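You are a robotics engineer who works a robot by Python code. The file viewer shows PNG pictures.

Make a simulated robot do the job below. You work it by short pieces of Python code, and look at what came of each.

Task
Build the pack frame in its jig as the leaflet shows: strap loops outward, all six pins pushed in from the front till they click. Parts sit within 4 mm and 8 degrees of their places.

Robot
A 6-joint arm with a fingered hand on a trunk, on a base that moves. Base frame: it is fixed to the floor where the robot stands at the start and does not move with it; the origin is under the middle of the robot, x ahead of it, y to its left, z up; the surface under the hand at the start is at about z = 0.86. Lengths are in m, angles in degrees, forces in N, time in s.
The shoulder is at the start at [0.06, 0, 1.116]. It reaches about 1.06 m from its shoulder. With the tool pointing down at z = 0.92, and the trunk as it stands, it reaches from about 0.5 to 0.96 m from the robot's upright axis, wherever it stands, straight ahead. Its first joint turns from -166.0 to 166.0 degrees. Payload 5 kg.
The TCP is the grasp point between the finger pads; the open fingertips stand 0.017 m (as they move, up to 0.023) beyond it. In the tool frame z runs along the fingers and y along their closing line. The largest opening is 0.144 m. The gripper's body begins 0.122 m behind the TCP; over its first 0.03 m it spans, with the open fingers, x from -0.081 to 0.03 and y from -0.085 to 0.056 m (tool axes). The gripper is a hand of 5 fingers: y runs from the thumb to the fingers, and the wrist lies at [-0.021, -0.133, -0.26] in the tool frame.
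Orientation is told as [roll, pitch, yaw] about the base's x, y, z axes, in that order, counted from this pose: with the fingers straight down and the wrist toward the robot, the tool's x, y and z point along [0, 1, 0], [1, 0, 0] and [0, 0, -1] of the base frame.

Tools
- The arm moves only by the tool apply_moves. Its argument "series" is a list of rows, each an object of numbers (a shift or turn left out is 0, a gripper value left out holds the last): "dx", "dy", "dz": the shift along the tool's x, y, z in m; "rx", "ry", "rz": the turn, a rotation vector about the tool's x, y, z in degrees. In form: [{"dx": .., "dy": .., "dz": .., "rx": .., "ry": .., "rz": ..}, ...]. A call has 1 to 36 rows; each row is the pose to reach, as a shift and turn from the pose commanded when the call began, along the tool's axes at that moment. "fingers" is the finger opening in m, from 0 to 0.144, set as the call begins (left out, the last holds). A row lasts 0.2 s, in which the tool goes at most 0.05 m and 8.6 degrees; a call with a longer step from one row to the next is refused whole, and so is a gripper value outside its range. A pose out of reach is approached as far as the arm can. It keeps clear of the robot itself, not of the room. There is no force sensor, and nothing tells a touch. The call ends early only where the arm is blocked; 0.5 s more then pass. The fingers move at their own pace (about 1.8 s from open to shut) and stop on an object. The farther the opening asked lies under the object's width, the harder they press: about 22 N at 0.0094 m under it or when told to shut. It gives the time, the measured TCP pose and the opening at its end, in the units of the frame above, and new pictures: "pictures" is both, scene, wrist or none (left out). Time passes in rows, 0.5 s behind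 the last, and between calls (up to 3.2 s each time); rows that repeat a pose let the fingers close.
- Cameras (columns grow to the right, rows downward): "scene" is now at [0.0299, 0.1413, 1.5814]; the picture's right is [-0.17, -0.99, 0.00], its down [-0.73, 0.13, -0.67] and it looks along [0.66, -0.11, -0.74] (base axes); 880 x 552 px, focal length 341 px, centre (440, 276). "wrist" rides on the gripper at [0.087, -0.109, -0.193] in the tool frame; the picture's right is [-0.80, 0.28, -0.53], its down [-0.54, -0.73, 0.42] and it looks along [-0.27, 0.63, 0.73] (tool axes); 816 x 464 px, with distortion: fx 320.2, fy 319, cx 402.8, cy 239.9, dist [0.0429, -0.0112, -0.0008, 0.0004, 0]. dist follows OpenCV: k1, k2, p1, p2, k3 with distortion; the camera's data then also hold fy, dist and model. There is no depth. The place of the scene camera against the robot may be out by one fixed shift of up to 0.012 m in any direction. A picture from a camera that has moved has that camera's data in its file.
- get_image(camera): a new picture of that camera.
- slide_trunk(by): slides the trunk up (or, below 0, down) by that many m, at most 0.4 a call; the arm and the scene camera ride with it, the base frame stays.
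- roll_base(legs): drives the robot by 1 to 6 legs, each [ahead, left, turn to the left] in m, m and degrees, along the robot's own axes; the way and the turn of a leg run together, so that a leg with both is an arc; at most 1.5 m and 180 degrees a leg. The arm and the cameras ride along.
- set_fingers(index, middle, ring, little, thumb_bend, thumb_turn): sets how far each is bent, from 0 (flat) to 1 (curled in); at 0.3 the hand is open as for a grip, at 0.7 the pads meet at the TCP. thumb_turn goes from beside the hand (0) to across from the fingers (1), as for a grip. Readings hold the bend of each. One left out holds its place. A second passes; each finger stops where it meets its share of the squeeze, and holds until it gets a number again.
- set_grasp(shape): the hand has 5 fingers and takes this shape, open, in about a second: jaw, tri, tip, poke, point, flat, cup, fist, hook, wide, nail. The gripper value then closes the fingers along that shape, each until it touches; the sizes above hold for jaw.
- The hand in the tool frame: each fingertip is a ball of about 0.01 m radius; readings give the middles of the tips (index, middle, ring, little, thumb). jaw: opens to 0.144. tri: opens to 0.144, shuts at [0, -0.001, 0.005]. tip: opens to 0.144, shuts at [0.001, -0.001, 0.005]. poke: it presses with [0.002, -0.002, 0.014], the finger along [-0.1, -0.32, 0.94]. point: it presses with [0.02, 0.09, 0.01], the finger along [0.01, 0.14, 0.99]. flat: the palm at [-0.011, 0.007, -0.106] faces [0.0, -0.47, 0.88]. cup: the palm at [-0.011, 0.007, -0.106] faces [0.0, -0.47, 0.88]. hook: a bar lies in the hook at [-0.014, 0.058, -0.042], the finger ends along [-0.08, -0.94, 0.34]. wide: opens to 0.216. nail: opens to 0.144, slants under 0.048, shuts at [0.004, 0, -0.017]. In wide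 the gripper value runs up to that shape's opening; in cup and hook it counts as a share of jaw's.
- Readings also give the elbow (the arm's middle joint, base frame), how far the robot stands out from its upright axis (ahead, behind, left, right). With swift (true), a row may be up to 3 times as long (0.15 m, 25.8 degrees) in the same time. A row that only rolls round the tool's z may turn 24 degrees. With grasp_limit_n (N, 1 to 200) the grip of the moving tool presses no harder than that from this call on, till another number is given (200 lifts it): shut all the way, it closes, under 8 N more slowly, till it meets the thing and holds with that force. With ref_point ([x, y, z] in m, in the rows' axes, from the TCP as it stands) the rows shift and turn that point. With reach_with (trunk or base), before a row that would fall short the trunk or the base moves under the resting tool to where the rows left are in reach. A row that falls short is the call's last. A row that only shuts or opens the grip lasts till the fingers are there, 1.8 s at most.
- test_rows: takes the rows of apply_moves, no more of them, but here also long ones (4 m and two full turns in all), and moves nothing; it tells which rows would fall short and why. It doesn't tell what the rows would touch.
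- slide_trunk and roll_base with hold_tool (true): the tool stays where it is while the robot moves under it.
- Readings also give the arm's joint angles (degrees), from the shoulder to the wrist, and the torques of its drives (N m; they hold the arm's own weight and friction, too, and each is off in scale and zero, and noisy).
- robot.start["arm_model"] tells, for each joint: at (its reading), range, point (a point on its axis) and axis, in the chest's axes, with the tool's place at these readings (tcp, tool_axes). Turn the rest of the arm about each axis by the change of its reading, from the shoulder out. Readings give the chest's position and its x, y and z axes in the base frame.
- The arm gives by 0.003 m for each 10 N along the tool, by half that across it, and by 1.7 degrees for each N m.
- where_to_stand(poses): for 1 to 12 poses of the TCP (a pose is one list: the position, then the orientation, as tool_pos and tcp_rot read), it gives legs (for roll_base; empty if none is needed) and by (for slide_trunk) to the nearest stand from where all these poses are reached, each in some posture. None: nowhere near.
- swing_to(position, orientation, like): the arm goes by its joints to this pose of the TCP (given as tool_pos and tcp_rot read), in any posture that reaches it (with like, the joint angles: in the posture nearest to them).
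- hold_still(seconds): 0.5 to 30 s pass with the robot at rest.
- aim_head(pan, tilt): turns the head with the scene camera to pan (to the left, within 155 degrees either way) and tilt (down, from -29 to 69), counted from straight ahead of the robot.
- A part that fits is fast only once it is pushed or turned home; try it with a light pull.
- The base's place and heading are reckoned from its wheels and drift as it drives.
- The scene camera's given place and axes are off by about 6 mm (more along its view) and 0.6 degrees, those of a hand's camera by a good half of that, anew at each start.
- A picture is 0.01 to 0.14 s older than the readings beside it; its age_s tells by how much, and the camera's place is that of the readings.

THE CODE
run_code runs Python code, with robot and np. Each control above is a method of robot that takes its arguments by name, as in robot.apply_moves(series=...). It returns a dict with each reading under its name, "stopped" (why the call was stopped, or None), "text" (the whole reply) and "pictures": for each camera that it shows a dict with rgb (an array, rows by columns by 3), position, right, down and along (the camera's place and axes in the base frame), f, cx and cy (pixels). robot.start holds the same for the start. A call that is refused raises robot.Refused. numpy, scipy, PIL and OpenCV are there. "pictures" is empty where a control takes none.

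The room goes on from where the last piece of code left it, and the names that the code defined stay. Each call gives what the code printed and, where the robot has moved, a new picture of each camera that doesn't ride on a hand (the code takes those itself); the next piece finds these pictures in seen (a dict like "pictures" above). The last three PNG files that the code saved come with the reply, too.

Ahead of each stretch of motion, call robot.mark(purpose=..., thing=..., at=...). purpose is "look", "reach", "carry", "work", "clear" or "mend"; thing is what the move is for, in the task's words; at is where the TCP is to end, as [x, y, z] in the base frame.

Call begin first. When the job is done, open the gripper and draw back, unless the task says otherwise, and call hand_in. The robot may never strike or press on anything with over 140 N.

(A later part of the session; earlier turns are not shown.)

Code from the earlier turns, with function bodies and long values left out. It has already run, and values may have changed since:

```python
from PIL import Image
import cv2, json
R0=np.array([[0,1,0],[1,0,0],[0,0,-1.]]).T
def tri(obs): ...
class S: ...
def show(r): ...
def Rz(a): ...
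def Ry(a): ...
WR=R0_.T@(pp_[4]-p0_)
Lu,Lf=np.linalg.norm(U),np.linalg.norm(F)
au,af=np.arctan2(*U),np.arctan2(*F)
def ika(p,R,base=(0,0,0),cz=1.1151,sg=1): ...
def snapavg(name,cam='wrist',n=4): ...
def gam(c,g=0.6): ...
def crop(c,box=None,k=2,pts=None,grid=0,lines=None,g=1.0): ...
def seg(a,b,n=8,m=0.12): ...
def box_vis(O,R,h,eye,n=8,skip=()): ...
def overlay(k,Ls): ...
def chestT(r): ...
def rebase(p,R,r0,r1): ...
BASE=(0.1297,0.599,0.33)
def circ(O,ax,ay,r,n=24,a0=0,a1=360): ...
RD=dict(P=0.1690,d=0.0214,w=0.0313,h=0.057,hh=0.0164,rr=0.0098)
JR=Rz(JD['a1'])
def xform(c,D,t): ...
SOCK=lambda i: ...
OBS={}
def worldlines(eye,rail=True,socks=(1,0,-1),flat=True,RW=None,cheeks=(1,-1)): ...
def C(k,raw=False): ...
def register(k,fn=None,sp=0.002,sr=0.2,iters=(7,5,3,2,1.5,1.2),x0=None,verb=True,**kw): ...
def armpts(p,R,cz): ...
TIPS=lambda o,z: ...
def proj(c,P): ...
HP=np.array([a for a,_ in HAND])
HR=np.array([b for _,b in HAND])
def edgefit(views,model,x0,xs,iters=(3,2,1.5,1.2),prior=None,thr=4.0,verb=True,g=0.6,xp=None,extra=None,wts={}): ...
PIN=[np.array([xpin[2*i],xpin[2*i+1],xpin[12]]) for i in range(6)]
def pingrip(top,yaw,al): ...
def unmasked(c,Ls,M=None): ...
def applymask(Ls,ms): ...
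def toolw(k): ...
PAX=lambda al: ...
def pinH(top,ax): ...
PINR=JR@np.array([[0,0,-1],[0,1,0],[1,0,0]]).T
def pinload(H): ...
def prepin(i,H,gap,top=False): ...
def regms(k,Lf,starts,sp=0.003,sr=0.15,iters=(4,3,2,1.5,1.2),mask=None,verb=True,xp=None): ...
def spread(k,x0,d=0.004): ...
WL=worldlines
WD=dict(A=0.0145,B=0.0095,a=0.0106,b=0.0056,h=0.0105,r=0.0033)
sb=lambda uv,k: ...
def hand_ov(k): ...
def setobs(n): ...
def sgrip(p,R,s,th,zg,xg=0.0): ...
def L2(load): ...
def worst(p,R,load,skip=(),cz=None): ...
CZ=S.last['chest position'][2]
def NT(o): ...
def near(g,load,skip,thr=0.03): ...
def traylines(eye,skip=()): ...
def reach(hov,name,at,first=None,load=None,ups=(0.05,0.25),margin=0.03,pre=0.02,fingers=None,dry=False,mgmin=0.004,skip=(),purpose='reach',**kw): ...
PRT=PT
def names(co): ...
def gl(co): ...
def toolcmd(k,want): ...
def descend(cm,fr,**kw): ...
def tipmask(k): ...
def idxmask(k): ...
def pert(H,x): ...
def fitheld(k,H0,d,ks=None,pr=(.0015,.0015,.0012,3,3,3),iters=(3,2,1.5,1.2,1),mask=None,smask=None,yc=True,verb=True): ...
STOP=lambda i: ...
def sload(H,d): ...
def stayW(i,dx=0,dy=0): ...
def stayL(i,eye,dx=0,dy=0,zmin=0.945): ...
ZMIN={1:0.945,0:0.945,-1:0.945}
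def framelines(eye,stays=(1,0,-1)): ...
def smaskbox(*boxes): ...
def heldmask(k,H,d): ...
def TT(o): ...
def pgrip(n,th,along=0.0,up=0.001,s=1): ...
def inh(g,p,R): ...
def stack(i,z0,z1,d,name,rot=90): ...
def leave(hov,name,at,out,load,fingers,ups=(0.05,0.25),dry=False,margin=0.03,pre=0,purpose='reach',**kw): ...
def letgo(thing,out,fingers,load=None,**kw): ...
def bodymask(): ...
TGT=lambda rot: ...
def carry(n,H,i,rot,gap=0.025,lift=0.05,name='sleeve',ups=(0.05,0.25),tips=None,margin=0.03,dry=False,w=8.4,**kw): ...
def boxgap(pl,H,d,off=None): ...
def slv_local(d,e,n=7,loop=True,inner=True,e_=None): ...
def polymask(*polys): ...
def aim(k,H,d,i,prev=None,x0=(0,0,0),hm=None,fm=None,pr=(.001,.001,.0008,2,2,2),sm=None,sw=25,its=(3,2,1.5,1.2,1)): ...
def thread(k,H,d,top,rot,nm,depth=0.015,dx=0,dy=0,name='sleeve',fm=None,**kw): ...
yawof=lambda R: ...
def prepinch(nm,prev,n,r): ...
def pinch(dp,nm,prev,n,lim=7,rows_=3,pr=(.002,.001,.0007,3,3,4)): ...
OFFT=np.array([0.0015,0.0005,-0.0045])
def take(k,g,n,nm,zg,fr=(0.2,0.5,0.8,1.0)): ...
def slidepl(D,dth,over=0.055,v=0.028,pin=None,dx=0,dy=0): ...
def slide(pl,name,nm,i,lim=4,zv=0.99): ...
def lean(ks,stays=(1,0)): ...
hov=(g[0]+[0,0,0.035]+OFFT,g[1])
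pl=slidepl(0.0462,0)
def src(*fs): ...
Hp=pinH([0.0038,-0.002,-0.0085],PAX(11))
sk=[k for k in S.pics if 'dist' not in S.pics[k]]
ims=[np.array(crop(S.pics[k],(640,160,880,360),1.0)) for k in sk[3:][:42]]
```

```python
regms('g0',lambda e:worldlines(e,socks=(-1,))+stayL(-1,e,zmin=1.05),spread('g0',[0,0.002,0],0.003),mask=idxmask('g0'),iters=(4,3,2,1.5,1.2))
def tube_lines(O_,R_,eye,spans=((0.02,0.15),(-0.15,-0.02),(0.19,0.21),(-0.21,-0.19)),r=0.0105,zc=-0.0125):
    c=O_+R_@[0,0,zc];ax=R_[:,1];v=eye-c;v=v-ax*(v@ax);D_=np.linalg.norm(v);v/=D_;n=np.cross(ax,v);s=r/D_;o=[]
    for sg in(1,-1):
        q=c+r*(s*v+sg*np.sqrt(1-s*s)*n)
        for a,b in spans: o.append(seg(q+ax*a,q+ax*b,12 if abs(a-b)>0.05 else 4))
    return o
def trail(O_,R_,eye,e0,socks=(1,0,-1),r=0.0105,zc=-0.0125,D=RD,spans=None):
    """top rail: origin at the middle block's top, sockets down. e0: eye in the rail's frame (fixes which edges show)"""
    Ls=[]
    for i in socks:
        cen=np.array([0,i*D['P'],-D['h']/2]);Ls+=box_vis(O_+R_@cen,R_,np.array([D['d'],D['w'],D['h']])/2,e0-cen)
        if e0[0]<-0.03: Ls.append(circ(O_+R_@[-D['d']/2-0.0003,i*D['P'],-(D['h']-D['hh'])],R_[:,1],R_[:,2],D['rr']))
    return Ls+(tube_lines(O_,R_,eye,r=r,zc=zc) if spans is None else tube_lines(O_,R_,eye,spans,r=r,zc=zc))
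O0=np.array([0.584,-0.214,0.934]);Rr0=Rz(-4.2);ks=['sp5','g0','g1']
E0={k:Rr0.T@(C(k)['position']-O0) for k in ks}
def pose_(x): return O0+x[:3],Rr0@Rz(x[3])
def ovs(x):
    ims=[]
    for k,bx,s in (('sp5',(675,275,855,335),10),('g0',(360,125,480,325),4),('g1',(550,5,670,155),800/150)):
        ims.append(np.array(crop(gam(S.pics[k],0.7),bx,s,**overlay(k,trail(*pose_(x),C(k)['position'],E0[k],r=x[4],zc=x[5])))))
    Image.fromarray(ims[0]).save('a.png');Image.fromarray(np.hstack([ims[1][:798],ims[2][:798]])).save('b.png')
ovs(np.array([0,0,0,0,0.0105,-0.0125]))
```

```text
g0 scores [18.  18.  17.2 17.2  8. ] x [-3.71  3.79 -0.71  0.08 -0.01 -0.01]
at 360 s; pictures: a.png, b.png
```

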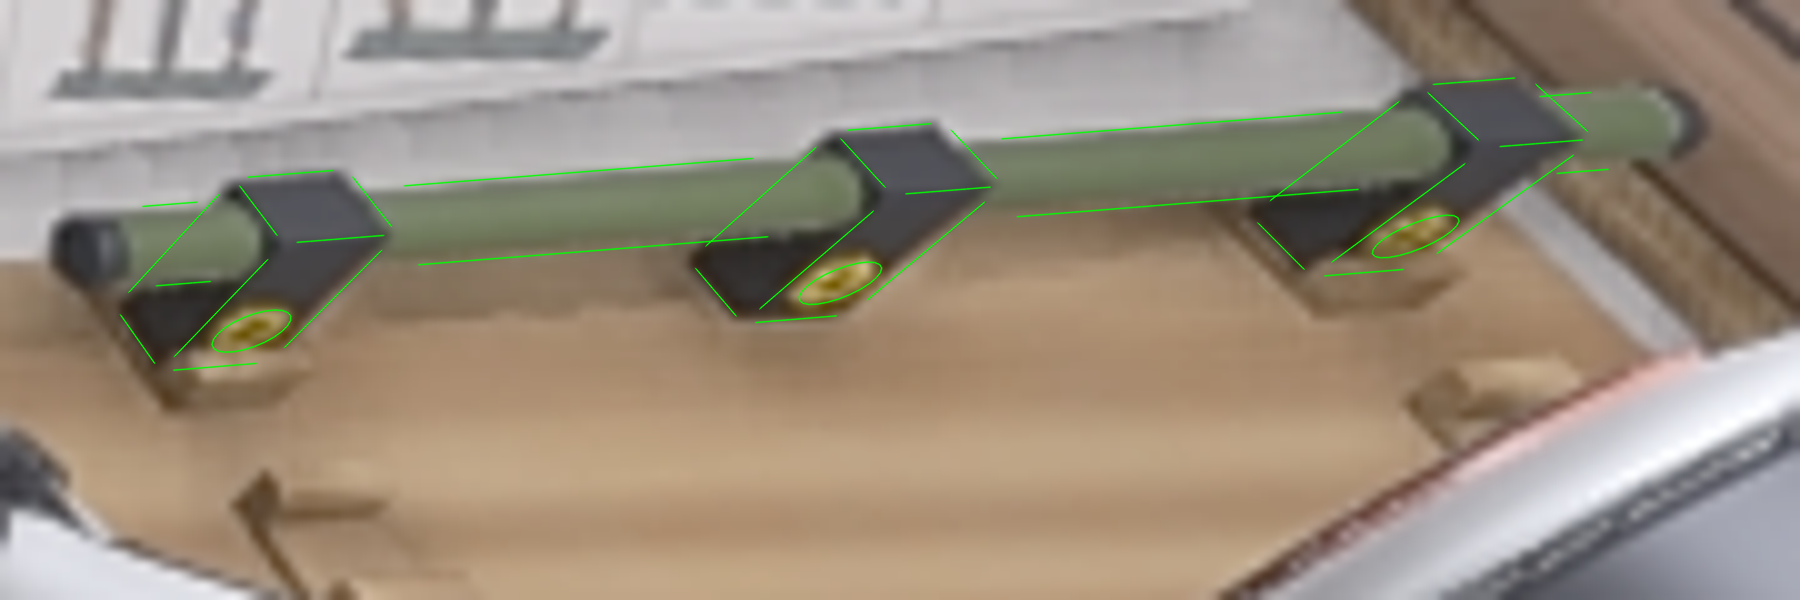

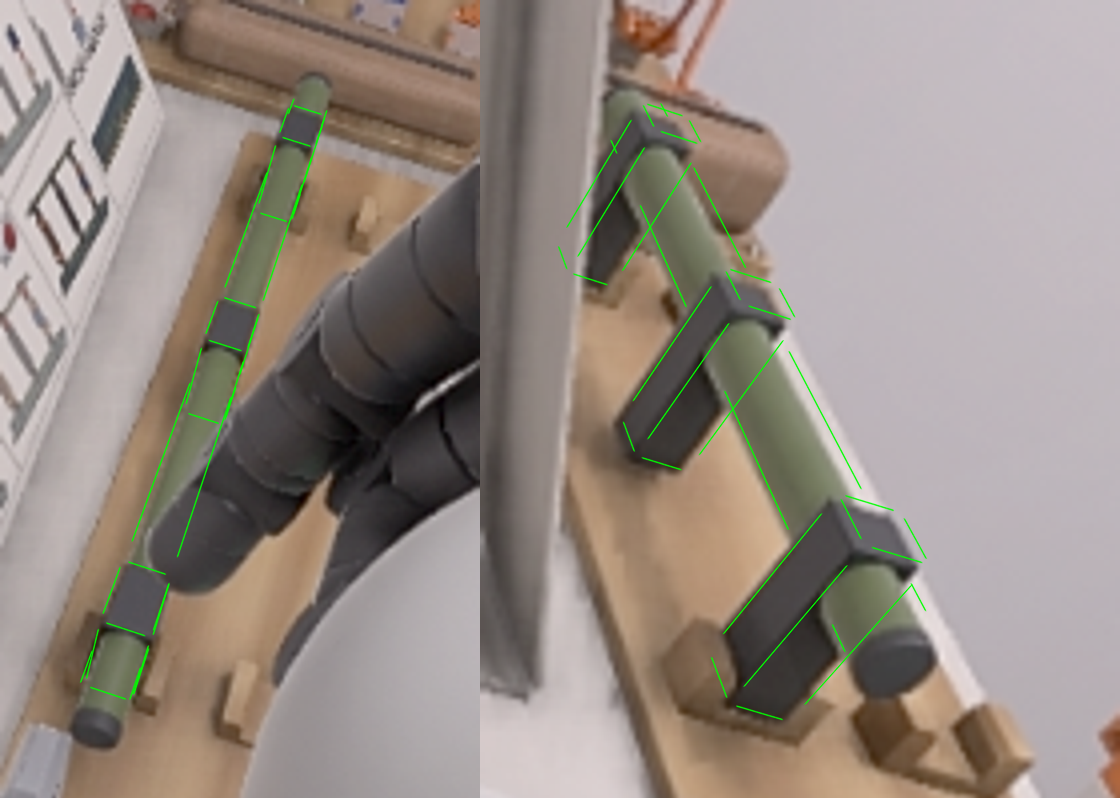

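```python
ms={k:(unmasked(C(k),trail(O0,Rr0,C(k)['position'],E0[k]),idxmask(k)) if 'dist' in S.pics[k] else None) for k in ks}
def md(x,k,c):
    L=trail(*pose_(x),c['position'],E0[k],r=x[4],zc=x[5]);return applymask(L,ms[k]) if ms[k] else L
xr=edgefit(ks,md,[0,0,-0.002,0,0.009,-0.0115],[.001,.001,.001,.2,.001,.001],iters=(3,2,1.5,1.2),prior=[.005,.005,.005,1,.002,.002]);ovs(xr)
TRP=pose_(xr);print(TRP[0])
LC=[]
for a,b in (((230,150),(689,185)),((348.3,25),(828,175)),((348.3,290.7),(672,290)),((400.7,154),(801,276))):
    P_,e=tri([(C('g0'),*a),(C('sp5'),*b)]);LC.append(P_);print(np.round(P_,3),e)
```

```text
n 734 / 869 inl 0.71 med 0.31  x [ 0.0012 -0.0011 -0.0025  0.1883  0.0097 -0.0119]  sd [0.0002 0.0004 0.0002 0.0658 0.0002 0.0003]
[ 0.5852 -0.2151  0.9315]
[ 0.811 -0.029  1.129] [array([ 0.3, -0.1]), array([-0.1, -0. ])]
[ 0.802 -0.447  1.122] [array([0.1, 1.2]), array([ 0.6, -0.6])]
[ 0.665 -0.026  0.875] [array([ 0.4, -0.2]), array([-0.3, -0.1])]
[ 0.655 -0.45   0.866] [array([ 0.4, -0.6]), array([-0.8,  0.2])]
at 360 s; pictures: a.png, b.png
```

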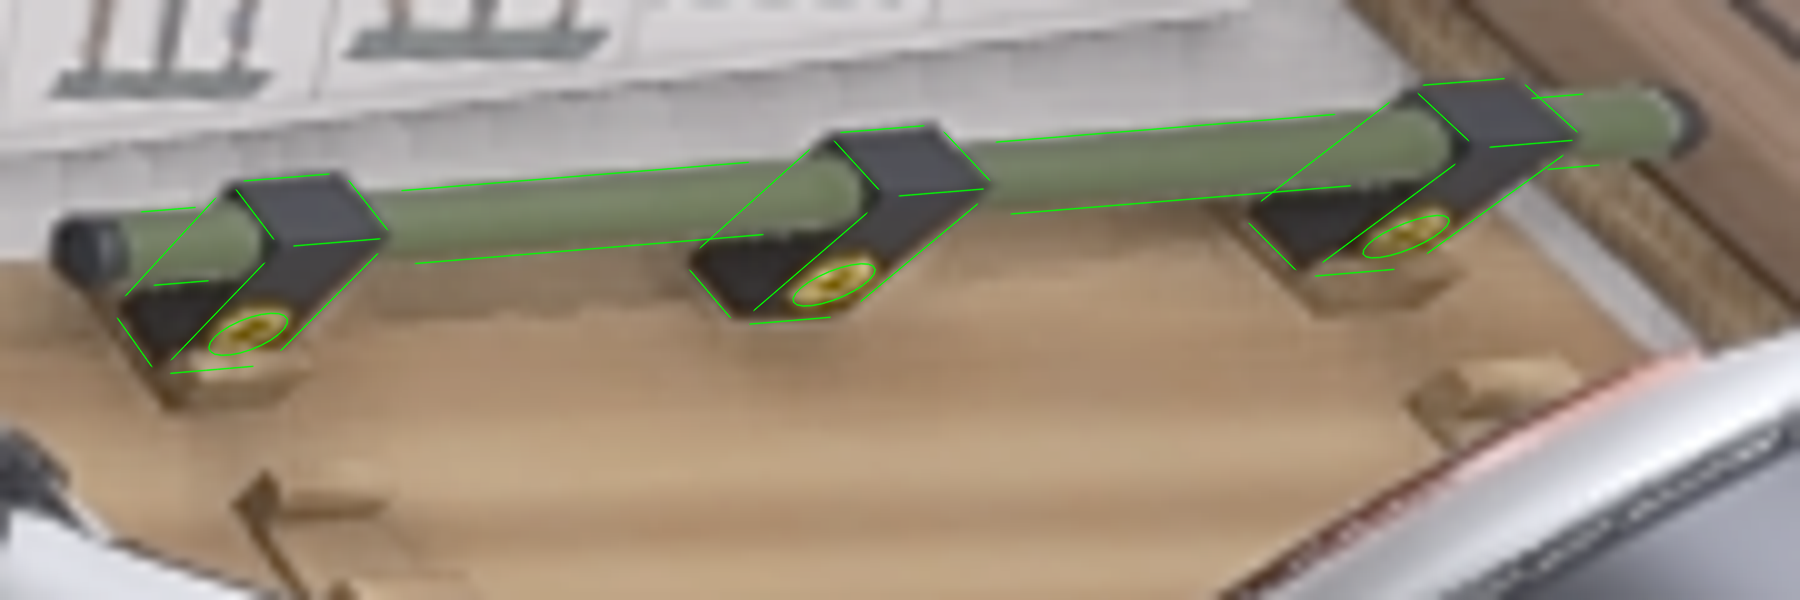

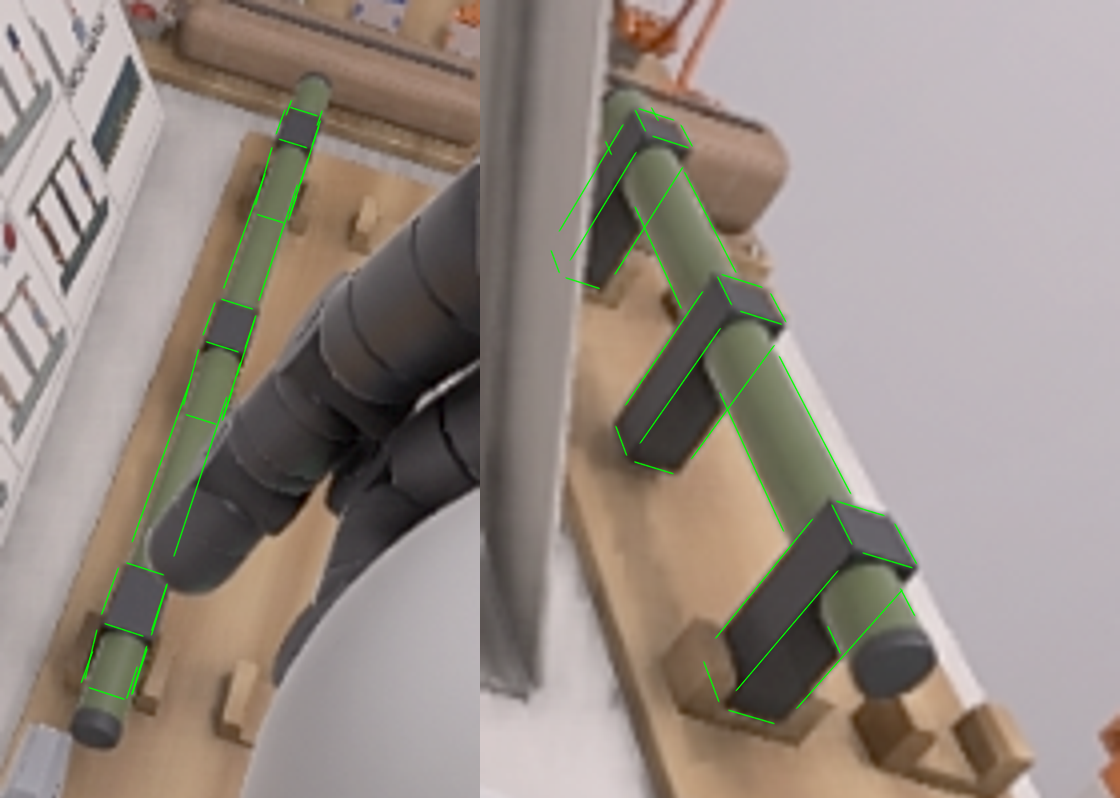

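```python
up_=(LC[0]+LC[1]-LC[2]-LC[3]);up_/=np.linalg.norm(up_);yl=(LC[0]+LC[2]-LC[1]-LC[3]);yl-=up_*(yl@up_);yl/=np.linalg.norm(yl)
OBS['leaflet']=(np.mean(LC,0)+np.cross(yl,up_)*0.04,np.array([np.cross(yl,up_),yl,up_]).T,np.array([0.045,0.217,0.152]))
OBS['toprail']=(TRP[0]+[0,0,-0.029],TRP[1],np.array([0.011,0.225,0.029]));S.obsver+=1
stack(-1,1.0792,1.0792+2*WD['h'],WD,'R5',90)
PT3=np.array([0,-0.0012,0.005])
def rgrip(O_,R_,th,dz=0.018):
    Rt=R_@R0@Ry(th);return O_-R_[:,2]*dz-Rt@PT3,Rt
def TRI(op): 
    y=op/2+0.0105;return [((0.012,y,0.006),0.011),((-0.012,y,0.006),0.011),((0,-y,0.004),0.011),((0.012,y+0.02,-0.025),0.012),((-0.012,y+0.02,-0.025),0.012),((0.01,y*0.6+0.045,-0.058),0.016),((-0.015,y*0.6+0.045,-0.058),0.016)]
print(NT(0.034))
OP=SOCK(0)+[0,0,1.106+RD['h']-SOCK(0)[2]]
for th in (-20,-25,-30,-35,-40):
    for dz in (0,0.07):
        g=rgrip(TRP[0]+[0,0,dz],TRP[1],th);print(th,'pick',dz,round(ika(*g,BASE,CZ)[1],3),np.round(ika(*g,BASE,CZ)[0]),near(g,TRI(0.045),('toprail',),0.04))
    for dz in (0,0.06):
        g=rgrip(OP+[0,0,dz],JR,th);print('    place',dz,round(ika(*g,BASE,CZ)[1],3),np.round(ika(*g,BASE,CZ)[0]),near(g,TRI(0.017),(),0.03))
```

```text
[((0.002, 0.0267, 0.005), 0.0105), ((0.002, -0.028700000000000003, 0.005), 0.0105), ((0.002, 0.028, 0.012), 0.0055), ((0.002, -0.030000000000000002, 0.012), 0.0055), ((0.003, 0.037000000000000005, -0.011), 0.012), ((0.003, -0.03900000000000001, -0.011), 0.012), ((0.004, 0.047, -0.026), 0.0135), ((0.004, -0.049, -0.026), 0.0135)]
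-20 pick 0 0.782 [  70.   84.    0.   12.   15.   65. -102.] m-20 q(14,64,-102) table:31#36 leaflet:33#39
-20 pick 0.07 0.785 [  70.   79.    0.   12.   11.   70. -101.] m-23 q(11,70,-100) 
    place 0 0.441 [ 36.  -8.   0. 122.   3.  30. -53.] m44 q(2,29,-53) stay0:3#38 M1:28#36
    place 0.06 0.475 [ 36. -11.   0. 116.  -2.  40. -53.] m59 q(-2,39,-53) 
-25 pick 0 0.762 [  70.   77.    0.   26.   21.   52. -106.] m-0 q(21,52,-105) table:30#36 leaflet:32#39
-25 pick 0.07 0.764 [  70.   73.    0.   23.   16.   59. -103.] m-2 q(15,59,-102) 
    place 0 0.428 [ 33. -10.   0. 124.  -8.  25. -42.] m38 q(-8,25,-41) stay0:3#38 M1:27#36
    place 0.06 0.462 [ 33. -12.   0. 118. -10.  35. -45.] m53 q(-10,35,-44) 
-30 pick 0 0.743 [  69.   70.    0.   41.   31.   40. -112.] m19 q(30,40,-112) table:30#36 leaflet:31#41
-30 pick 0.07 0.744 [  69.   65.    0.   40.   24.   45. -108.] m18 q(24,45,-107) 
    place 0 0.415 [ 30. -11.   0. 127. -24.  22. -26.] m33 q(-24,21,-25) stay0:3#38 M1:26#36
    place 0.06 0.449 [ 30. -14.   0. 121. -21.  32. -35.] m48 q(-21,32,-34) 
-35 pick 0 0.725 [  68.   65.    0.   50.   41.   31. -121.] m37 q(41,30,-121) table:29#36 leaflet:29#41
-35 pick 0.07 0.725 [  68.   60.    0.   50.   33.   35. -114.] m37 q(32,35,-113) 
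    place 0 0.403 [ 27. -11.   0. 129. -44.  21.  -7.] m32 q(-44,21,-6) stay0:3#38 M1:25#36
    place 0.06 0.436 [ 27. -15.   0. 123. -34.  30. -22.] m45 q(-34,29,-22) 
-40 pick 0 0.708 [  67.   63.    0.   57.   56.   23. -135.] m35 q(56,23,-134) table:28#36 leaflet:27#41
-40 pick 0.07 0.707 [  67.   57.    0.   58.   44.   27. -124.] m40 q(43,26,-123) 
    place 0 0.39 [ 24. -12.   0. 131. -65.  23.  11.] m34 q(-64,22,11) stay0:3#38 M1:24#36
    place 0.06 0.423 [ 24. -15.   0. 125. -49.  29.  -9.] m44 q(-49,29,-9)
at 360 s; pictures: none, as the robot has not moved
```

```python
def simview(g,Ls,load,out='a.png',cz=None):
    cs=C('si6');A_,ra,d=armpts(*g,cz or CZ);P=np.vstack([g[0]+HP@g[1].T,A_,g[0]+np.array([x for x,_ in load])@g[1].T]);r_=np.r_[HR,ra,[x for _,x in load]]
    im=S.pics['sp5']['rgb'].copy();ov=im.copy()
    for p_,rr in zip(P,r_):
        z=(p_-cs['position'])@cs['along']
        if z>0.03: u,v=proj(cs,p_)[0];cv2.circle(ov,(int(u),int(v)),int(341*rr/z),(255,255,0),-1)
    im=(im*0.6+ov*0.4).astype(np.uint8)
    for l in Ls(cs['position']): cv2.polylines(im,[proj(cs,l).round().astype(np.int32)],False,(0,0,255),1)
    cw=dict(C('i6'));tp_,tR_=toolw('i6');D=g[1]@tR_.T;cw=xform(cw,D,g[0]-D@tp_);iw=S.pics['r3']['rgb'].copy()
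    for l in Ls(cw['position']):
        if ((l-cw['position'])@cw['along']>0.03).all(): cv2.polylines(iw,[proj(cw,l).round().astype(np.int32)],False,(0,0,255),1)
    Image.fromarray(np.hstack([im[:464],iw])).save(out)
for th,o in ((-30,'a.png'),(0,'b.png')):
    Oh=OP+[0,0,0.055];g=rgrip(Oh,JR,th)
    simview(g,lambda e:trail(Oh,JR,e,JR.T@(e-Oh))+sum([stayL(i,e,zmin=1.105) for i in(1,0,-1)],[]),TRI(0.017),o)
```

```text
at 360 s; pictures: a.png, b.png
```

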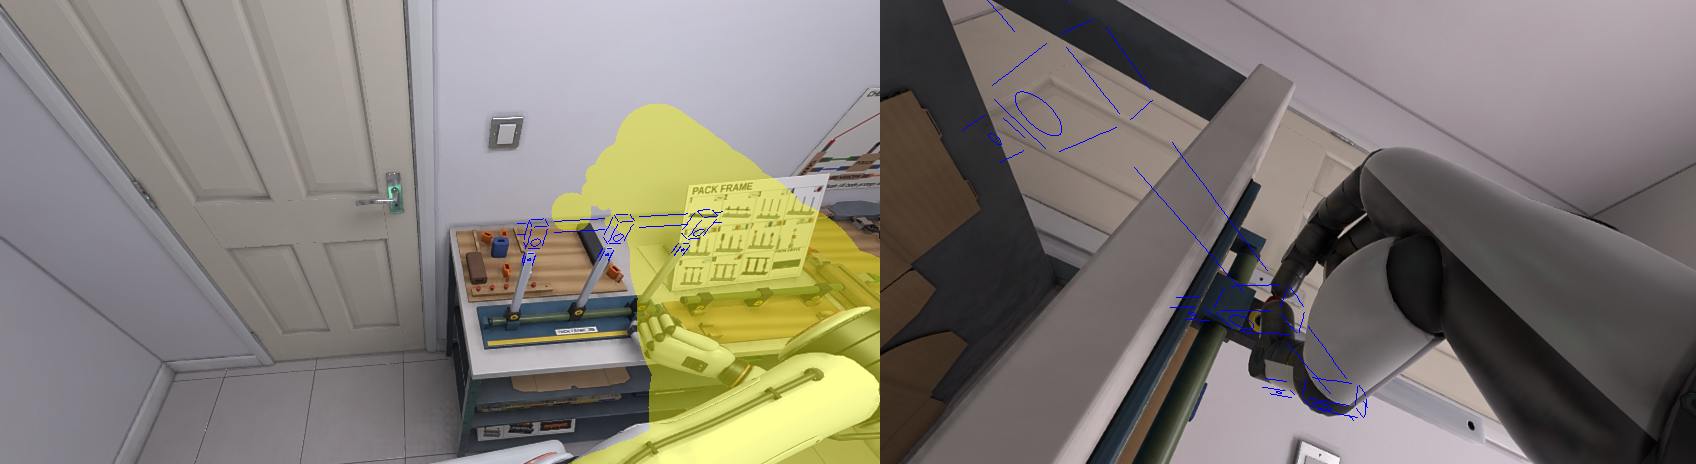

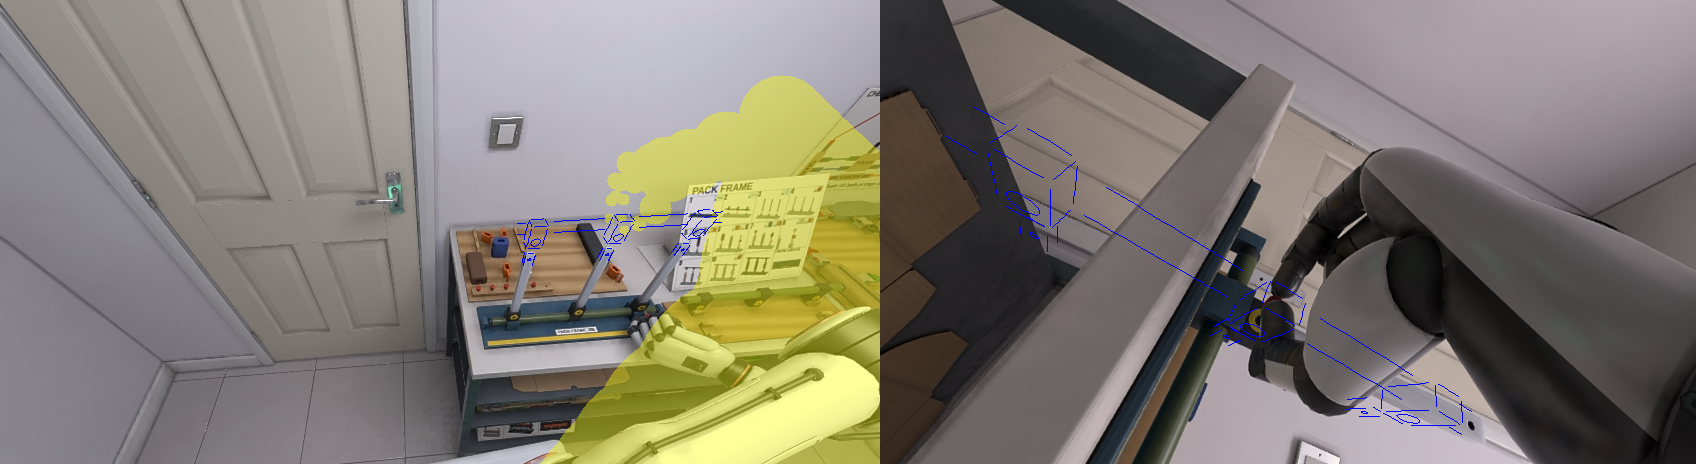

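```python
B1=BASE
OBS['top']=(OP+[0,0,-0.011],JR,np.array([0.011,0.228,0.011]))
for i in(1,0,-1): OBS['tsock%d'%i]=(OP+JR@[0,i*0.169,-0.0287],JR,np.array([0.011,0.016,0.0287]))
S.obsver+=1;TOPOBS={k:OBS[k] for k in('top','tsock1','tsock0','tsock-1')}
for B in ((0.09,0.63,0),(0.07,0.62,0),(0.10,0.66,0),(0.11,0.66,0)):
    BASE=B;print('BASE',B)
    for j in(0,2):
        for yaw in(-165,-135,-105):
            g=pingrip(PIN[j],yaw,12);print('  pin',j,yaw,round(ika(*g,BASE,CZ)[1],3),near(g,TIPS(0.026,-0.016),('table','holder','pin%d'%j),0.04))
    for i in(1,0,-1):
        g=prepin(i,Hp,0.034,True);g2=prepin(i,Hp,-0.04,True);print('  ins',i,round(ika(*g,BASE,CZ)[1],3),round(ika(*g2,BASE,CZ)[1],3),np.round(ika(*g,BASE,CZ)[0]),near(g,pinload(Hp),(),0.03))
BASE=B1
for k_ in TOPOBS: OBS.pop(k_)
S.obsver+=1
```

```text
BASE (0.09, 0.63, 0)
  pin 0 -165 0.709 m38 q(-57,116,134) sock1:40#14 plate:25#36 pin1:22#36 L1:31#14 L2:35#14
  pin 0 -135 0.642 m41 q(-59,91,130) tube:32#9 plate:29#36 pin1:9#36 pin2:40#15 L1:34#8 L2:33#12
  pin 0 -105 0.564 m44 q(-66,66,128) stay1:23#13 tube:34#9 sock1:23#9 cheek1:34#9 plate:37#36 pin1:-1#36 pin2:22#15 L1:10#10 L2:8#13
  pin 2 -165 0.707 m41 q(-59,113,131) stay1:29#12 sock1:26#14 cheek1:32#15 plate:25#36 pin1:17#37 L1:23#9 L2:19#12 top:25#31
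  pin 2 -135 0.636 m44 q(-61,86,128) stay1:0#13 tube:32#9 sock1:10#9 cheek1:25#9 plate:29#36 pin0:32#6 pin1:7#37 L1:2#10 L2:-11#13 L3:40#2
  pin 2 -105 0.558 m46 q(-68,60,126) stay1:-2#17 tube:34#9 sock1:10#10 cheek1:31#9 plate:37#36 pin0:24#6 pin1:2#37 L1:-1#10 L2:-15#17 L3:13#3 top:23#34 tsock1:39#3
  ins 1 0.315 0.363 [ 59.   5.   0. 144.  53. 101.  97.] m15 q(52,100,96) tsock1:30#40
  ins 0 0.463 0.497 [ 71.  23.   0. 118.  37. 112.  98.] m52 q(36,112,97) M1:29#40 tsock0:30#40
  ins -1 0.622 0.647 [ 78.  43.   0.  84.  26. 125. 102.] m39 q(26,125,102) tsock-1:30#40
BASE (0.07, 0.62, 0)
  pin 0 -165 0.729 m33 q(-60,122,130) sock1:40#14 plate:25#36 pin1:22#36 L1:31#14 L2:35#14
  pin 0 -135 0.663 m44 q(-60,95,128) tube:32#9 plate:29#36 pin1:9#36 pin2:40#15 L1:34#8 L2:33#12
  pin 0 -105 0.585 m46 q(-65,68,126) stay1:23#13 tube:34#9 sock1:23#9 cheek1:34#9 plate:37#36 pin1:-1#36 pin2:22#15 L1:10#10 L2:8#13
  pin 2 -165 0.725 m37 q(-61,118,127) stay1:29#12 sock1:26#14 cheek1:32#15 plate:25#36 pin1:17#37 L1:23#9 L2:19#12 top:14#31
  pin 2 -135 0.655 m46 q(-61,89,126) stay1:0#13 tube:32#9 sock1:10#9 cheek1:25#9 plate:29#36 pin0:32#6 pin1:7#37 L1:2#10 L2:-11#13 L3:40#2 top:38#33
  pin 2 -105 0.577 m48 q(-67,62,124) stay1:-2#17 tube:34#9 sock1:10#10 cheek1:31#9 plate:37#36 pin0:24#6 pin1:2#37 L1:-1#10 L2:-15#17 L3:13#3 top:22#34 tsock1:39#3
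  ins 1 0.317 0.369 [ 55.   6.   0. 144.  57.  98.  98.] m17 q(57,97,98) tsock1:30#40
  ins 0 0.46 0.497 [ 69.  23.   0. 119.  40. 110.  99.] m54 q(40,109,99) M1:29#40 tsock0:30#40
  ins -1 0.617 0.645 [ 75.  42.   0.  85.  29. 123. 104.] m41 q(29,122,103) tsock-1:30#40
BASE (0.1, 0.66, 0)
  pin 0 -165 0.699 m37 q(-56,113,134) sock1:40#14 plate:25#36 pin1:22#36 L1:31#14 L2:35#14
  pin 0 -135 0.631 m41 q(-59,88,130) tube:32#9 plate:29#36 pin1:9#36 pin2:40#15 L1:34#8 L2:33#12
  pin 0 -105 0.553 m43 q(-67,63,128) stay1:23#13 tube:34#9 sock1:23#9 cheek1:34#9 plate:37#36 pin1:-1#36 pin2:22#15 L1:10#10 L2:8#13
  pin 2 -165 0.701 m41 q(-59,110,130) stay1:29#12 sock1:26#14 cheek1:32#15 plate:25#36 pin1:17#37 L1:23#9 L2:19#12 top:33#31
  pin 2 -135 0.628 m44 q(-61,84,128) stay1:0#13 tube:32#9 sock1:10#9 cheek1:25#9 plate:29#36 pin0:32#6 pin1:7#37 L1:2#10 L2:-11#13 L3:40#2
  pin 2 -105 0.55 m46 q(-69,58,126) stay1:-2#17 tube:34#9 sock1:10#10 cheek1:31#9 plate:37#36 pin0:24#6 pin1:2#37 L1:-1#10 L2:-15#17 L3:13#3 top:25#34 tsock1:39#3
  ins 1 0.336 0.38 [ 63.   8.   0. 140.  48. 104.  96.] m36 q(47,103,95) tsock1:30#40
  ins 0 0.489 0.52 [ 74.  26.   0. 113.  34. 115.  97.] m49 q(33,115,97) M1:29#40 tsock0:30#40
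  ins -1 0.649 0.673 [ 79.  47.   0.  77.  24. 129. 103.] m35 q(23,128,102) tsock-1:30#40
BASE (0.11, 0.66, 0)
  pin 0 -165 0.689 m36 q(-55,111,136) sock1:40#14 plate:25#36 pin1:22#36 L1:31#14 L2:35#14
  pin 0 -135 0.621 m40 q(-59,87,132) tube:32#9 plate:29#36 pin1:9#36 pin2:40#15 L1:34#8 L2:33#12
  pin 0 -105 0.543 m42 q(-67,62,129) stay1:23#13 tube:34#9 sock1:23#9 cheek1:34#9 plate:37#36 pin1:-1#36 pin2:22#15 L1:10#10 L2:8#13
  pin 2 -165 0.691 m40 q(-58,108,132) stay1:29#12 sock1:26#14 cheek1:32#15 plate:25#36 pin1:17#37 L1:23#9 L2:19#12 top:38#31
  pin 2 -135 0.618 m43 q(-61,82,129) stay1:0#13 tube:32#9 sock1:10#9 cheek1:25#9 plate:29#36 pin0:32#6 pin1:7#37 L1:2#10 L2:-11#13 L3:40#2
  pin 2 -105 0.541 m44 q(-70,57,127) stay1:-2#17 tube:34#9 sock1:10#10 cheek1:31#9 plate:37#36 pin0:24#6 pin1:2#37 L1:-1#10 L2:-15#17 L3:13#3 top:25#34 tsock1:39#3
  ins 1 0.332 0.374 [ 65.   7.   0. 141.  46. 105.  95.] m32 q(45,104,94) tsock1:30#40
  ins 0 0.486 0.516 [ 75.  26.   0. 114.  32. 116.  96.] m48 q(32,116,96) M1:29#40 tsock0:30#40
  ins -1 0.647 0.67 [ 80.  47.   0.  77.  23. 130. 102.] m34 q(22,129,101) tsock-1:30#40
at 360 s; pictures: none, as the robot has not moved
```

```python
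PRT.pop('whiteB')
r=letgo('white spacer',[[0,-0.002,0.03],[0,-0.006,0.085]],0.04,NT(0.04),grasp_limit_n=200)
snapavg('j0',n=2);snapavg('sj0','scene',n=5)
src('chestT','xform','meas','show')
register('sj0',fn=WL,sp=0.002,sr=0.1,iters=(3,2,1.5,1.2,1))
e=C('sj0')['position']
crop(gam(S.pics['sj0'],0.8),(470,225,720,350),7,**overlay('sj0',sum([stayL(i,e,zmin=1.108) for i in(1,0,-1)],[]))).save('a.png')
```

```text
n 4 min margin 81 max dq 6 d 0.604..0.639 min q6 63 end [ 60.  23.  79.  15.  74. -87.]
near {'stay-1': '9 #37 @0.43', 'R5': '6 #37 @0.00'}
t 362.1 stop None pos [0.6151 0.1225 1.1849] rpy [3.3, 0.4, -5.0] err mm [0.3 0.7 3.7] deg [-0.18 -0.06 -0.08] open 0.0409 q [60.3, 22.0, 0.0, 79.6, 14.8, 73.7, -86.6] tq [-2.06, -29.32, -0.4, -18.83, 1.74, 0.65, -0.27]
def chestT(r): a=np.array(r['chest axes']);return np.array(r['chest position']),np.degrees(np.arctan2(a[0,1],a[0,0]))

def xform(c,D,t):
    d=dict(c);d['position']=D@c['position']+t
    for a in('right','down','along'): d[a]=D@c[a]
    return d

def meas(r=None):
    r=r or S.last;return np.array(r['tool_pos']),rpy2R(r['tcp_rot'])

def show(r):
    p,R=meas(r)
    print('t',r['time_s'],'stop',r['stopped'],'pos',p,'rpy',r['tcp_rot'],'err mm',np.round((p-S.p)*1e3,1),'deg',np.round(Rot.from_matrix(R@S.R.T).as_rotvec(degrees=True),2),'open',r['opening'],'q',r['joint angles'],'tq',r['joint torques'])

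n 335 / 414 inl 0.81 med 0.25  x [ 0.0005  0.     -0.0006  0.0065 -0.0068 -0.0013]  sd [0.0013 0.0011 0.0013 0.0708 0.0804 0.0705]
at 362 s; pictures: scene, a.png
```

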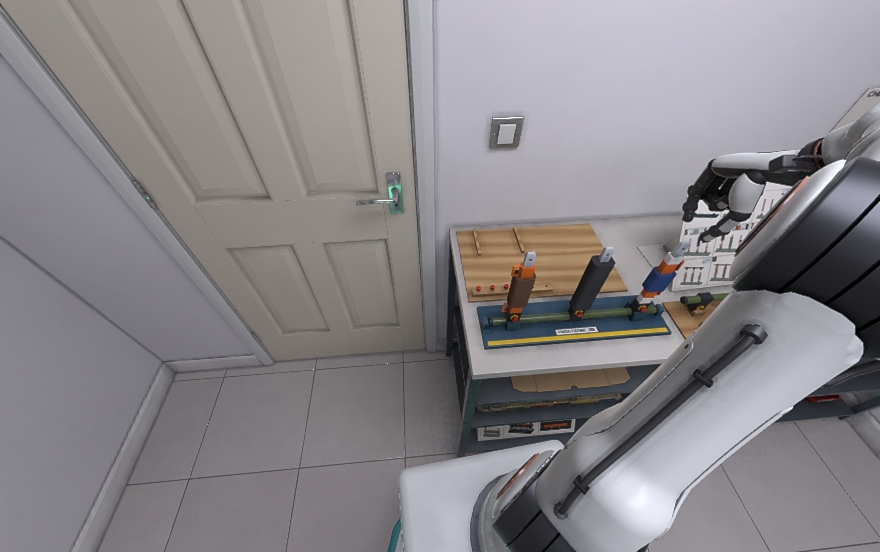

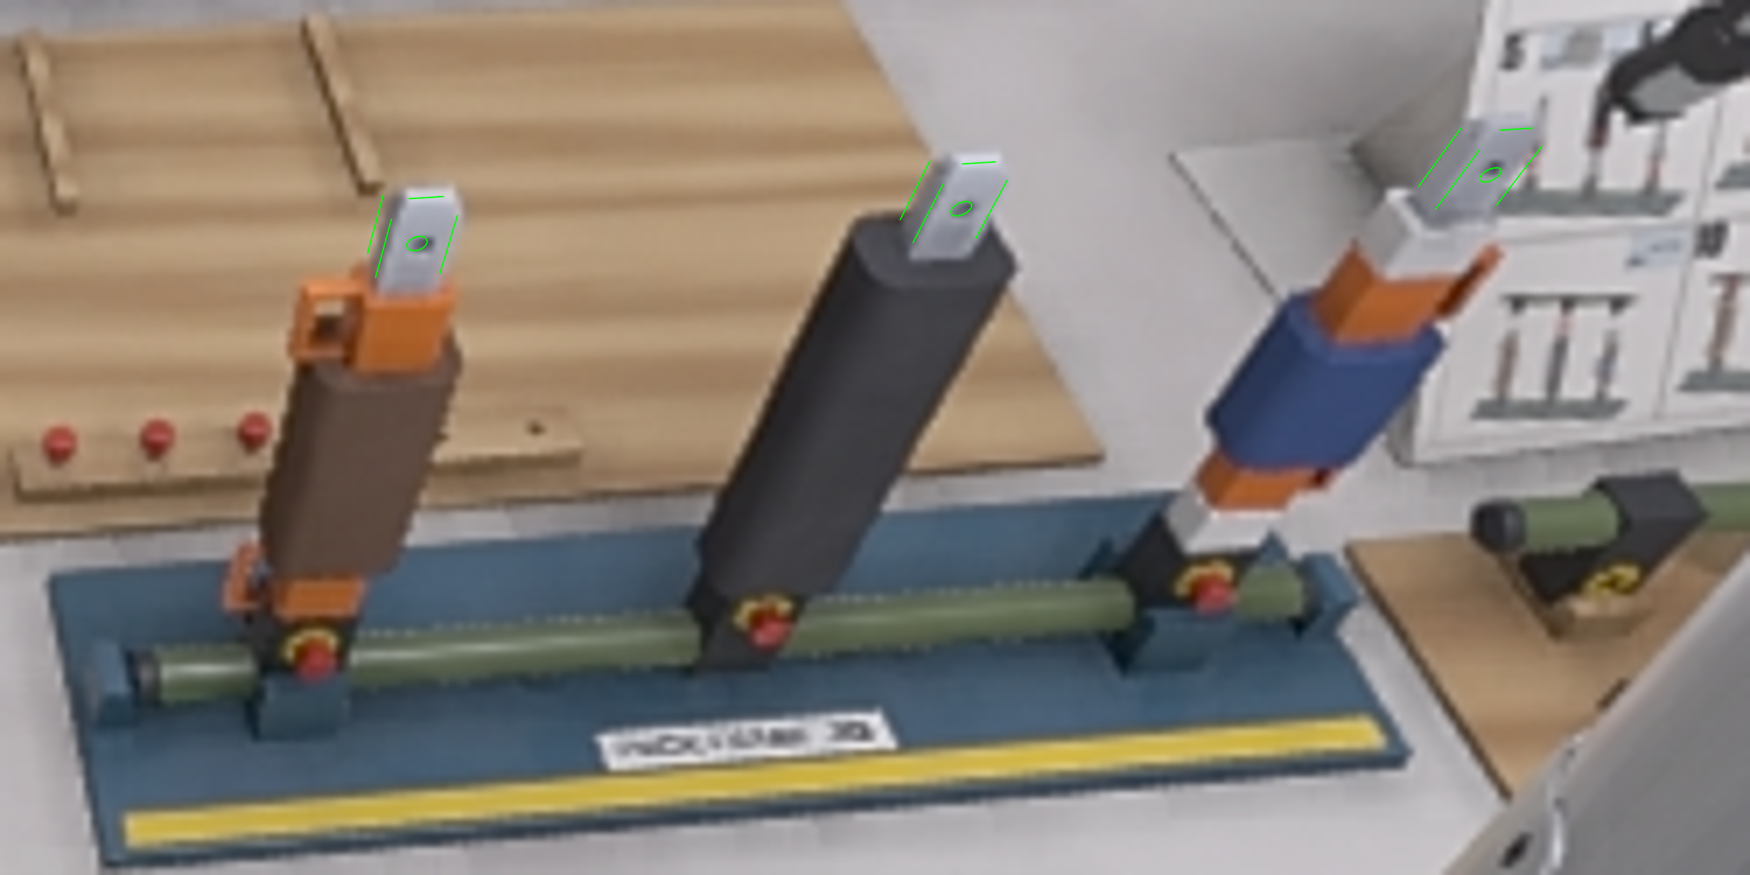

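```python
g=rgrip(*TRP,0)
robot.mark(purpose='reach',thing='top rail',at=g[0].tolist())
r0=S.last;p_,R_=S.p.copy(),S.R.copy()
r1=robot.roll_base(legs=[[-0.045,-0.22,0]]);print(r1['stopped'],r1['robot x, y, heading'],r1['chest position'],r1['tool_pos'],r1['tcp_rot'],r1['joint angles'])
rebase(p_,R_,r0,r1);S.last=r1;show(r1)
r=robot.set_grasp(shape='tri');S.last=r;show(r);print(r['fingertips'])
c_,h_=chestT(r);BASE=(c_[0],c_[1],h_);print(BASE,r['robot x, y, heading'])
snapavg('sk0','scene',n=4);snapavg('k0',n=2)
x=register('sk0',fn=lambda e:worldlines(e,socks=(1,0)),sp=0.006,sr=0.3,iters=(6,4,3,2,1.5,1.2,1))
e=C('sk0')['position'];u,v=map(int,proj(C('sk0'),SOCK(0))[0])
crop(gam(S.pics['sk0'],0.8),(u-150,v-90,u+150,v+45),6,**overlay('sk0',worldlines(e))).save('a.png')
Image.fromarray(gam(S.pics['k0'],0.8)['rgb'] if isinstance(gam(S.pics['k0'],0.8),dict) else np.array(gam(S.pics['k0'],0.8))).save('b.png')
```

```text
None [0.0871, 0.3813, -0.0] [0.0871, 0.3818, 1.1762] [0.5678, -0.0977, 1.1846] [3.4, 0.4, -5.5] [60.4, 22.1, 0.0, 79.4, 14.8, 73.9, -86.6]
t 364.1 stop None pos [ 0.5678 -0.0977  1.1846] rpy [3.4, 0.4, -5.5] err mm [ 0.6 -0.6  2.3] deg [-0.08 -0.07 -0.13] open 0.0409 q [60.4, 22.1, 0.0, 79.4, 14.8, 73.9, -86.6] tq [-1.07, -29.52, -0.04, -18.03, 1.7, 0.47, -0.12]
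t 365.0 stop None pos [ 0.5679 -0.0974  1.1847] rpy [3.4, 0.3, -5.5] err mm [ 0.7 -0.3  2.4] deg [-0.09 -0.17 -0.13] open 0.1318 q [60.3, 22.1, 0.0, 79.5, 14.8, 73.9, -86.6] tq [-1.1, -29.83, 0.11, -18.14, 1.61, 0.67, -0.16]
[[0.012, 0.0813, 0.0046], [-0.0136, 0.0749, 0.006], [-0.0345, -0.0099, -0.0787], [-0.0521, -0.0121, -0.0876], [0.0003, -0.0819, 0.0033]]
(np.float64(0.0871), np.float64(0.3818), np.float64(-0.11459140623778596)) [0.0871, 0.3811, -0.0]
n 270 / 334 inl 0.91 med 0.18  x [-0.0006  0.0016 -0.0005 -0.0105 -0.0063  0.041 ]  sd [0.0033 0.0032 0.0024 0.1785 0.2324 0.1572]
at 366 s; pictures: scene, a.png, b.png
```

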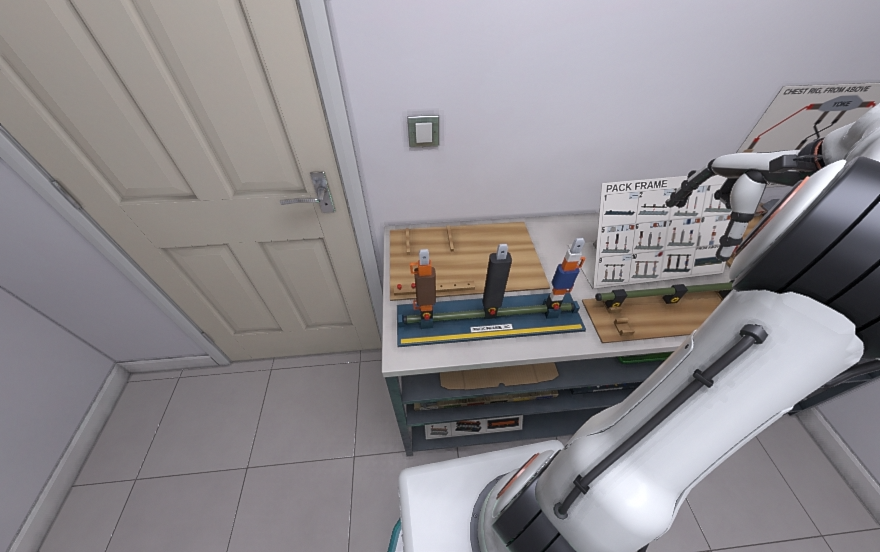

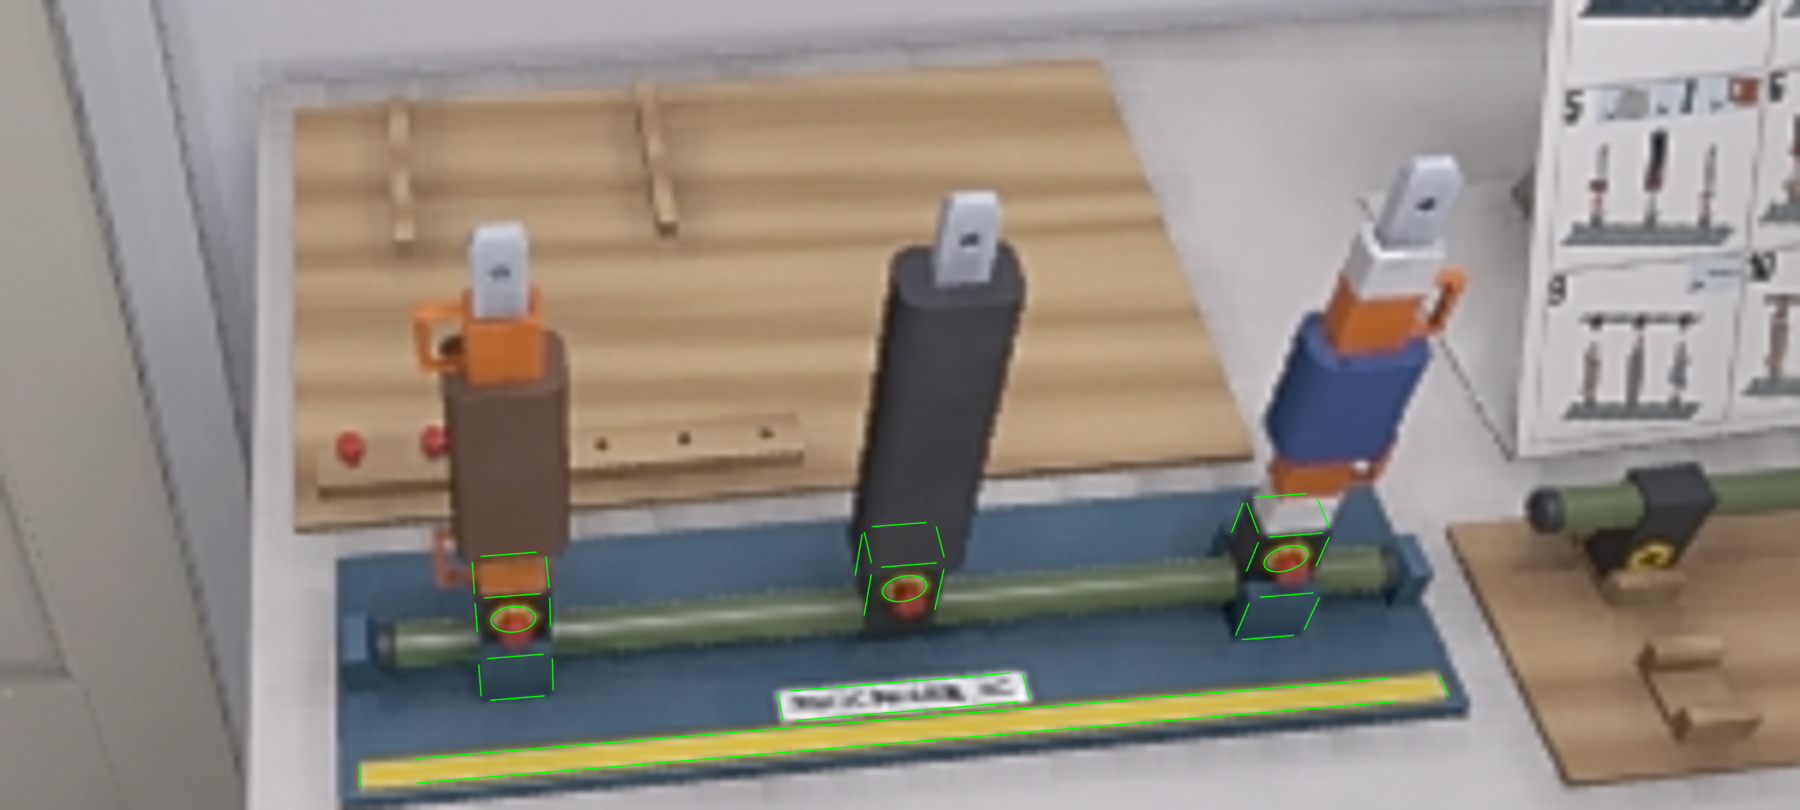

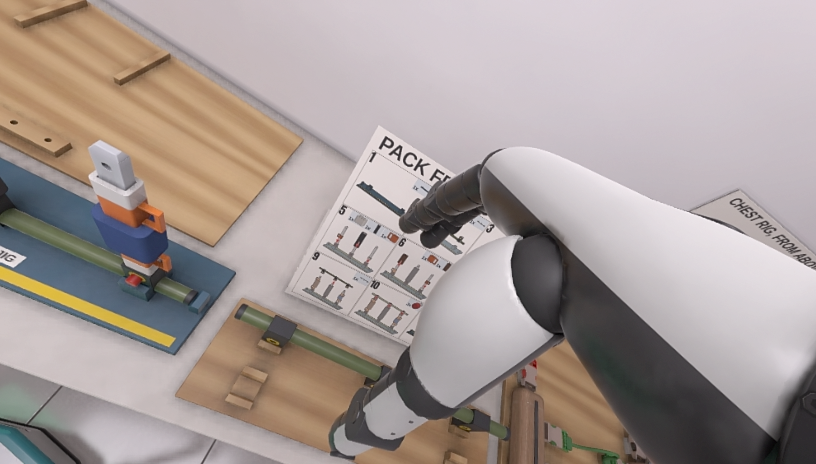

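```python
regms('k0',lambda e:worldlines(e,socks=(-1,),cheeks=(-1,)),spread('k0',[0,0.002,0],0.003),mask=bodymask('k0') if callable(bodymask) else bodymask,iters=(4,3,2,1.5,1.2))
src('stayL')
TIPX={}
for i in(1,0,-1):
    kk=['sj0','sk0']+(['k0'] if i==-1 else [])
    TIPX[i]=edgefit(kk,lambda x,k,c:[l+[0,0,x[2]] for l in stayL(i,c['position'],x[0],x[1],zmin=1.11)],[0,0,0],[.001]*3,iters=(2,1.5,1.2,1),prior=[.004,.003,.001],g=0.9,thr=3)
for i in(1,0,-1): ZMIN[i]=1.108
S.p=S.p+[0.001,-0.001,-0.0015]
g=rgrip(*TRP,0,0.0165);hov=(g[0]+[0,0,0.045]+OFFT,g[1])
pl=reach(hov,'top rail',g[0],load=TRI(0.06),pre=0.035,dry=True);print(np.round([x[0] for x in pl],3))
```

```text
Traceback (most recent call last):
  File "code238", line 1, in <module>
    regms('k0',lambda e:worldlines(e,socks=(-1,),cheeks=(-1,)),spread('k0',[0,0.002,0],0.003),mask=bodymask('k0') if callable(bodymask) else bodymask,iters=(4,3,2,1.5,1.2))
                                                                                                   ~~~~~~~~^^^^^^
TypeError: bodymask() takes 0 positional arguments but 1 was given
at 366 s; pictures: none, as the robot has not moved
```

```python
regms('k0',lambda e:worldlines(e,socks=(-1,),cheeks=(-1,)),spread('k0',[0,0.002,0],0.003),mask=bodymask(),iters=(4,3,2,1.5,1.2))
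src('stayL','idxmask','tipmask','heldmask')
TIPX={}
for i in(1,0,-1):
    kk=['sj0','sk0']+(['k0'] if i==-1 else [])
    TIPX[i]=edgefit(kk,lambda x,k,c:[l+[0,0,x[2]] for l in stayL(i,c['position'],x[0],x[1],zmin=1.11)],[0,0,0],[.001]*3,iters=(2,1.5,1.2,1),prior=[.004,.003,.001],g=0.9,thr=3)
for i in(1,0,-1): ZMIN[i]=1.108
S.p=S.p+[0.001,0.001,-0.0015]
g=rgrip(*TRP,0,0.0165);hov=(g[0]+[0,0,0.045]+OFFT,g[1])
pl=reach(hov,'top rail',g[0],load=TRI(0.06),pre=0.035,dry=True);print(np.round([x[0] for x in pl],3))
```

```text
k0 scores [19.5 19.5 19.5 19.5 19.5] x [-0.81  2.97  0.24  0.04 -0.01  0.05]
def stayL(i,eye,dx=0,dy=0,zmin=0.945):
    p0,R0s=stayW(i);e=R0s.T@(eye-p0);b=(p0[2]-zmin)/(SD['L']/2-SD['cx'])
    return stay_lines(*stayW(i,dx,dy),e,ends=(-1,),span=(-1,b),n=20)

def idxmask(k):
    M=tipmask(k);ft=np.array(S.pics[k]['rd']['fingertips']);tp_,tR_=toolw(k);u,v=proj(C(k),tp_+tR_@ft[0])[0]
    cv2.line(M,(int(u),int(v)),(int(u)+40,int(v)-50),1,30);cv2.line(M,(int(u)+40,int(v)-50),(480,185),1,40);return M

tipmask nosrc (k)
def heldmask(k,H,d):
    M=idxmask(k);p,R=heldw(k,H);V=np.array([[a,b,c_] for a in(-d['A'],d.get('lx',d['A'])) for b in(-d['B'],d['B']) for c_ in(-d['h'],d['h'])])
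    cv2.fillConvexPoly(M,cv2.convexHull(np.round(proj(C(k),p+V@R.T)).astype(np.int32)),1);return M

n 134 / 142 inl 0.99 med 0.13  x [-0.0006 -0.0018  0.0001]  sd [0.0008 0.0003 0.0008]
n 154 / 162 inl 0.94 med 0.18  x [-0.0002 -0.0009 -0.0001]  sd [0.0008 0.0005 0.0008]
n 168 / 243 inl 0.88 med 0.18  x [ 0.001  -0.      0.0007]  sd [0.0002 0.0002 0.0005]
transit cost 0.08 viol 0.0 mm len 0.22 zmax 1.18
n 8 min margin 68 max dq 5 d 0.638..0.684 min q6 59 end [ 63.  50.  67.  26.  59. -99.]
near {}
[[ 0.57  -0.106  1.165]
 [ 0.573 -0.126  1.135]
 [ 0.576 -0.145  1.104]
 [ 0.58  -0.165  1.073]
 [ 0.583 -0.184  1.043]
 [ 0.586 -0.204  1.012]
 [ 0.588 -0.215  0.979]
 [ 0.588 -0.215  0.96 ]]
at 366 s; pictures: none, as the robot has not moved
```

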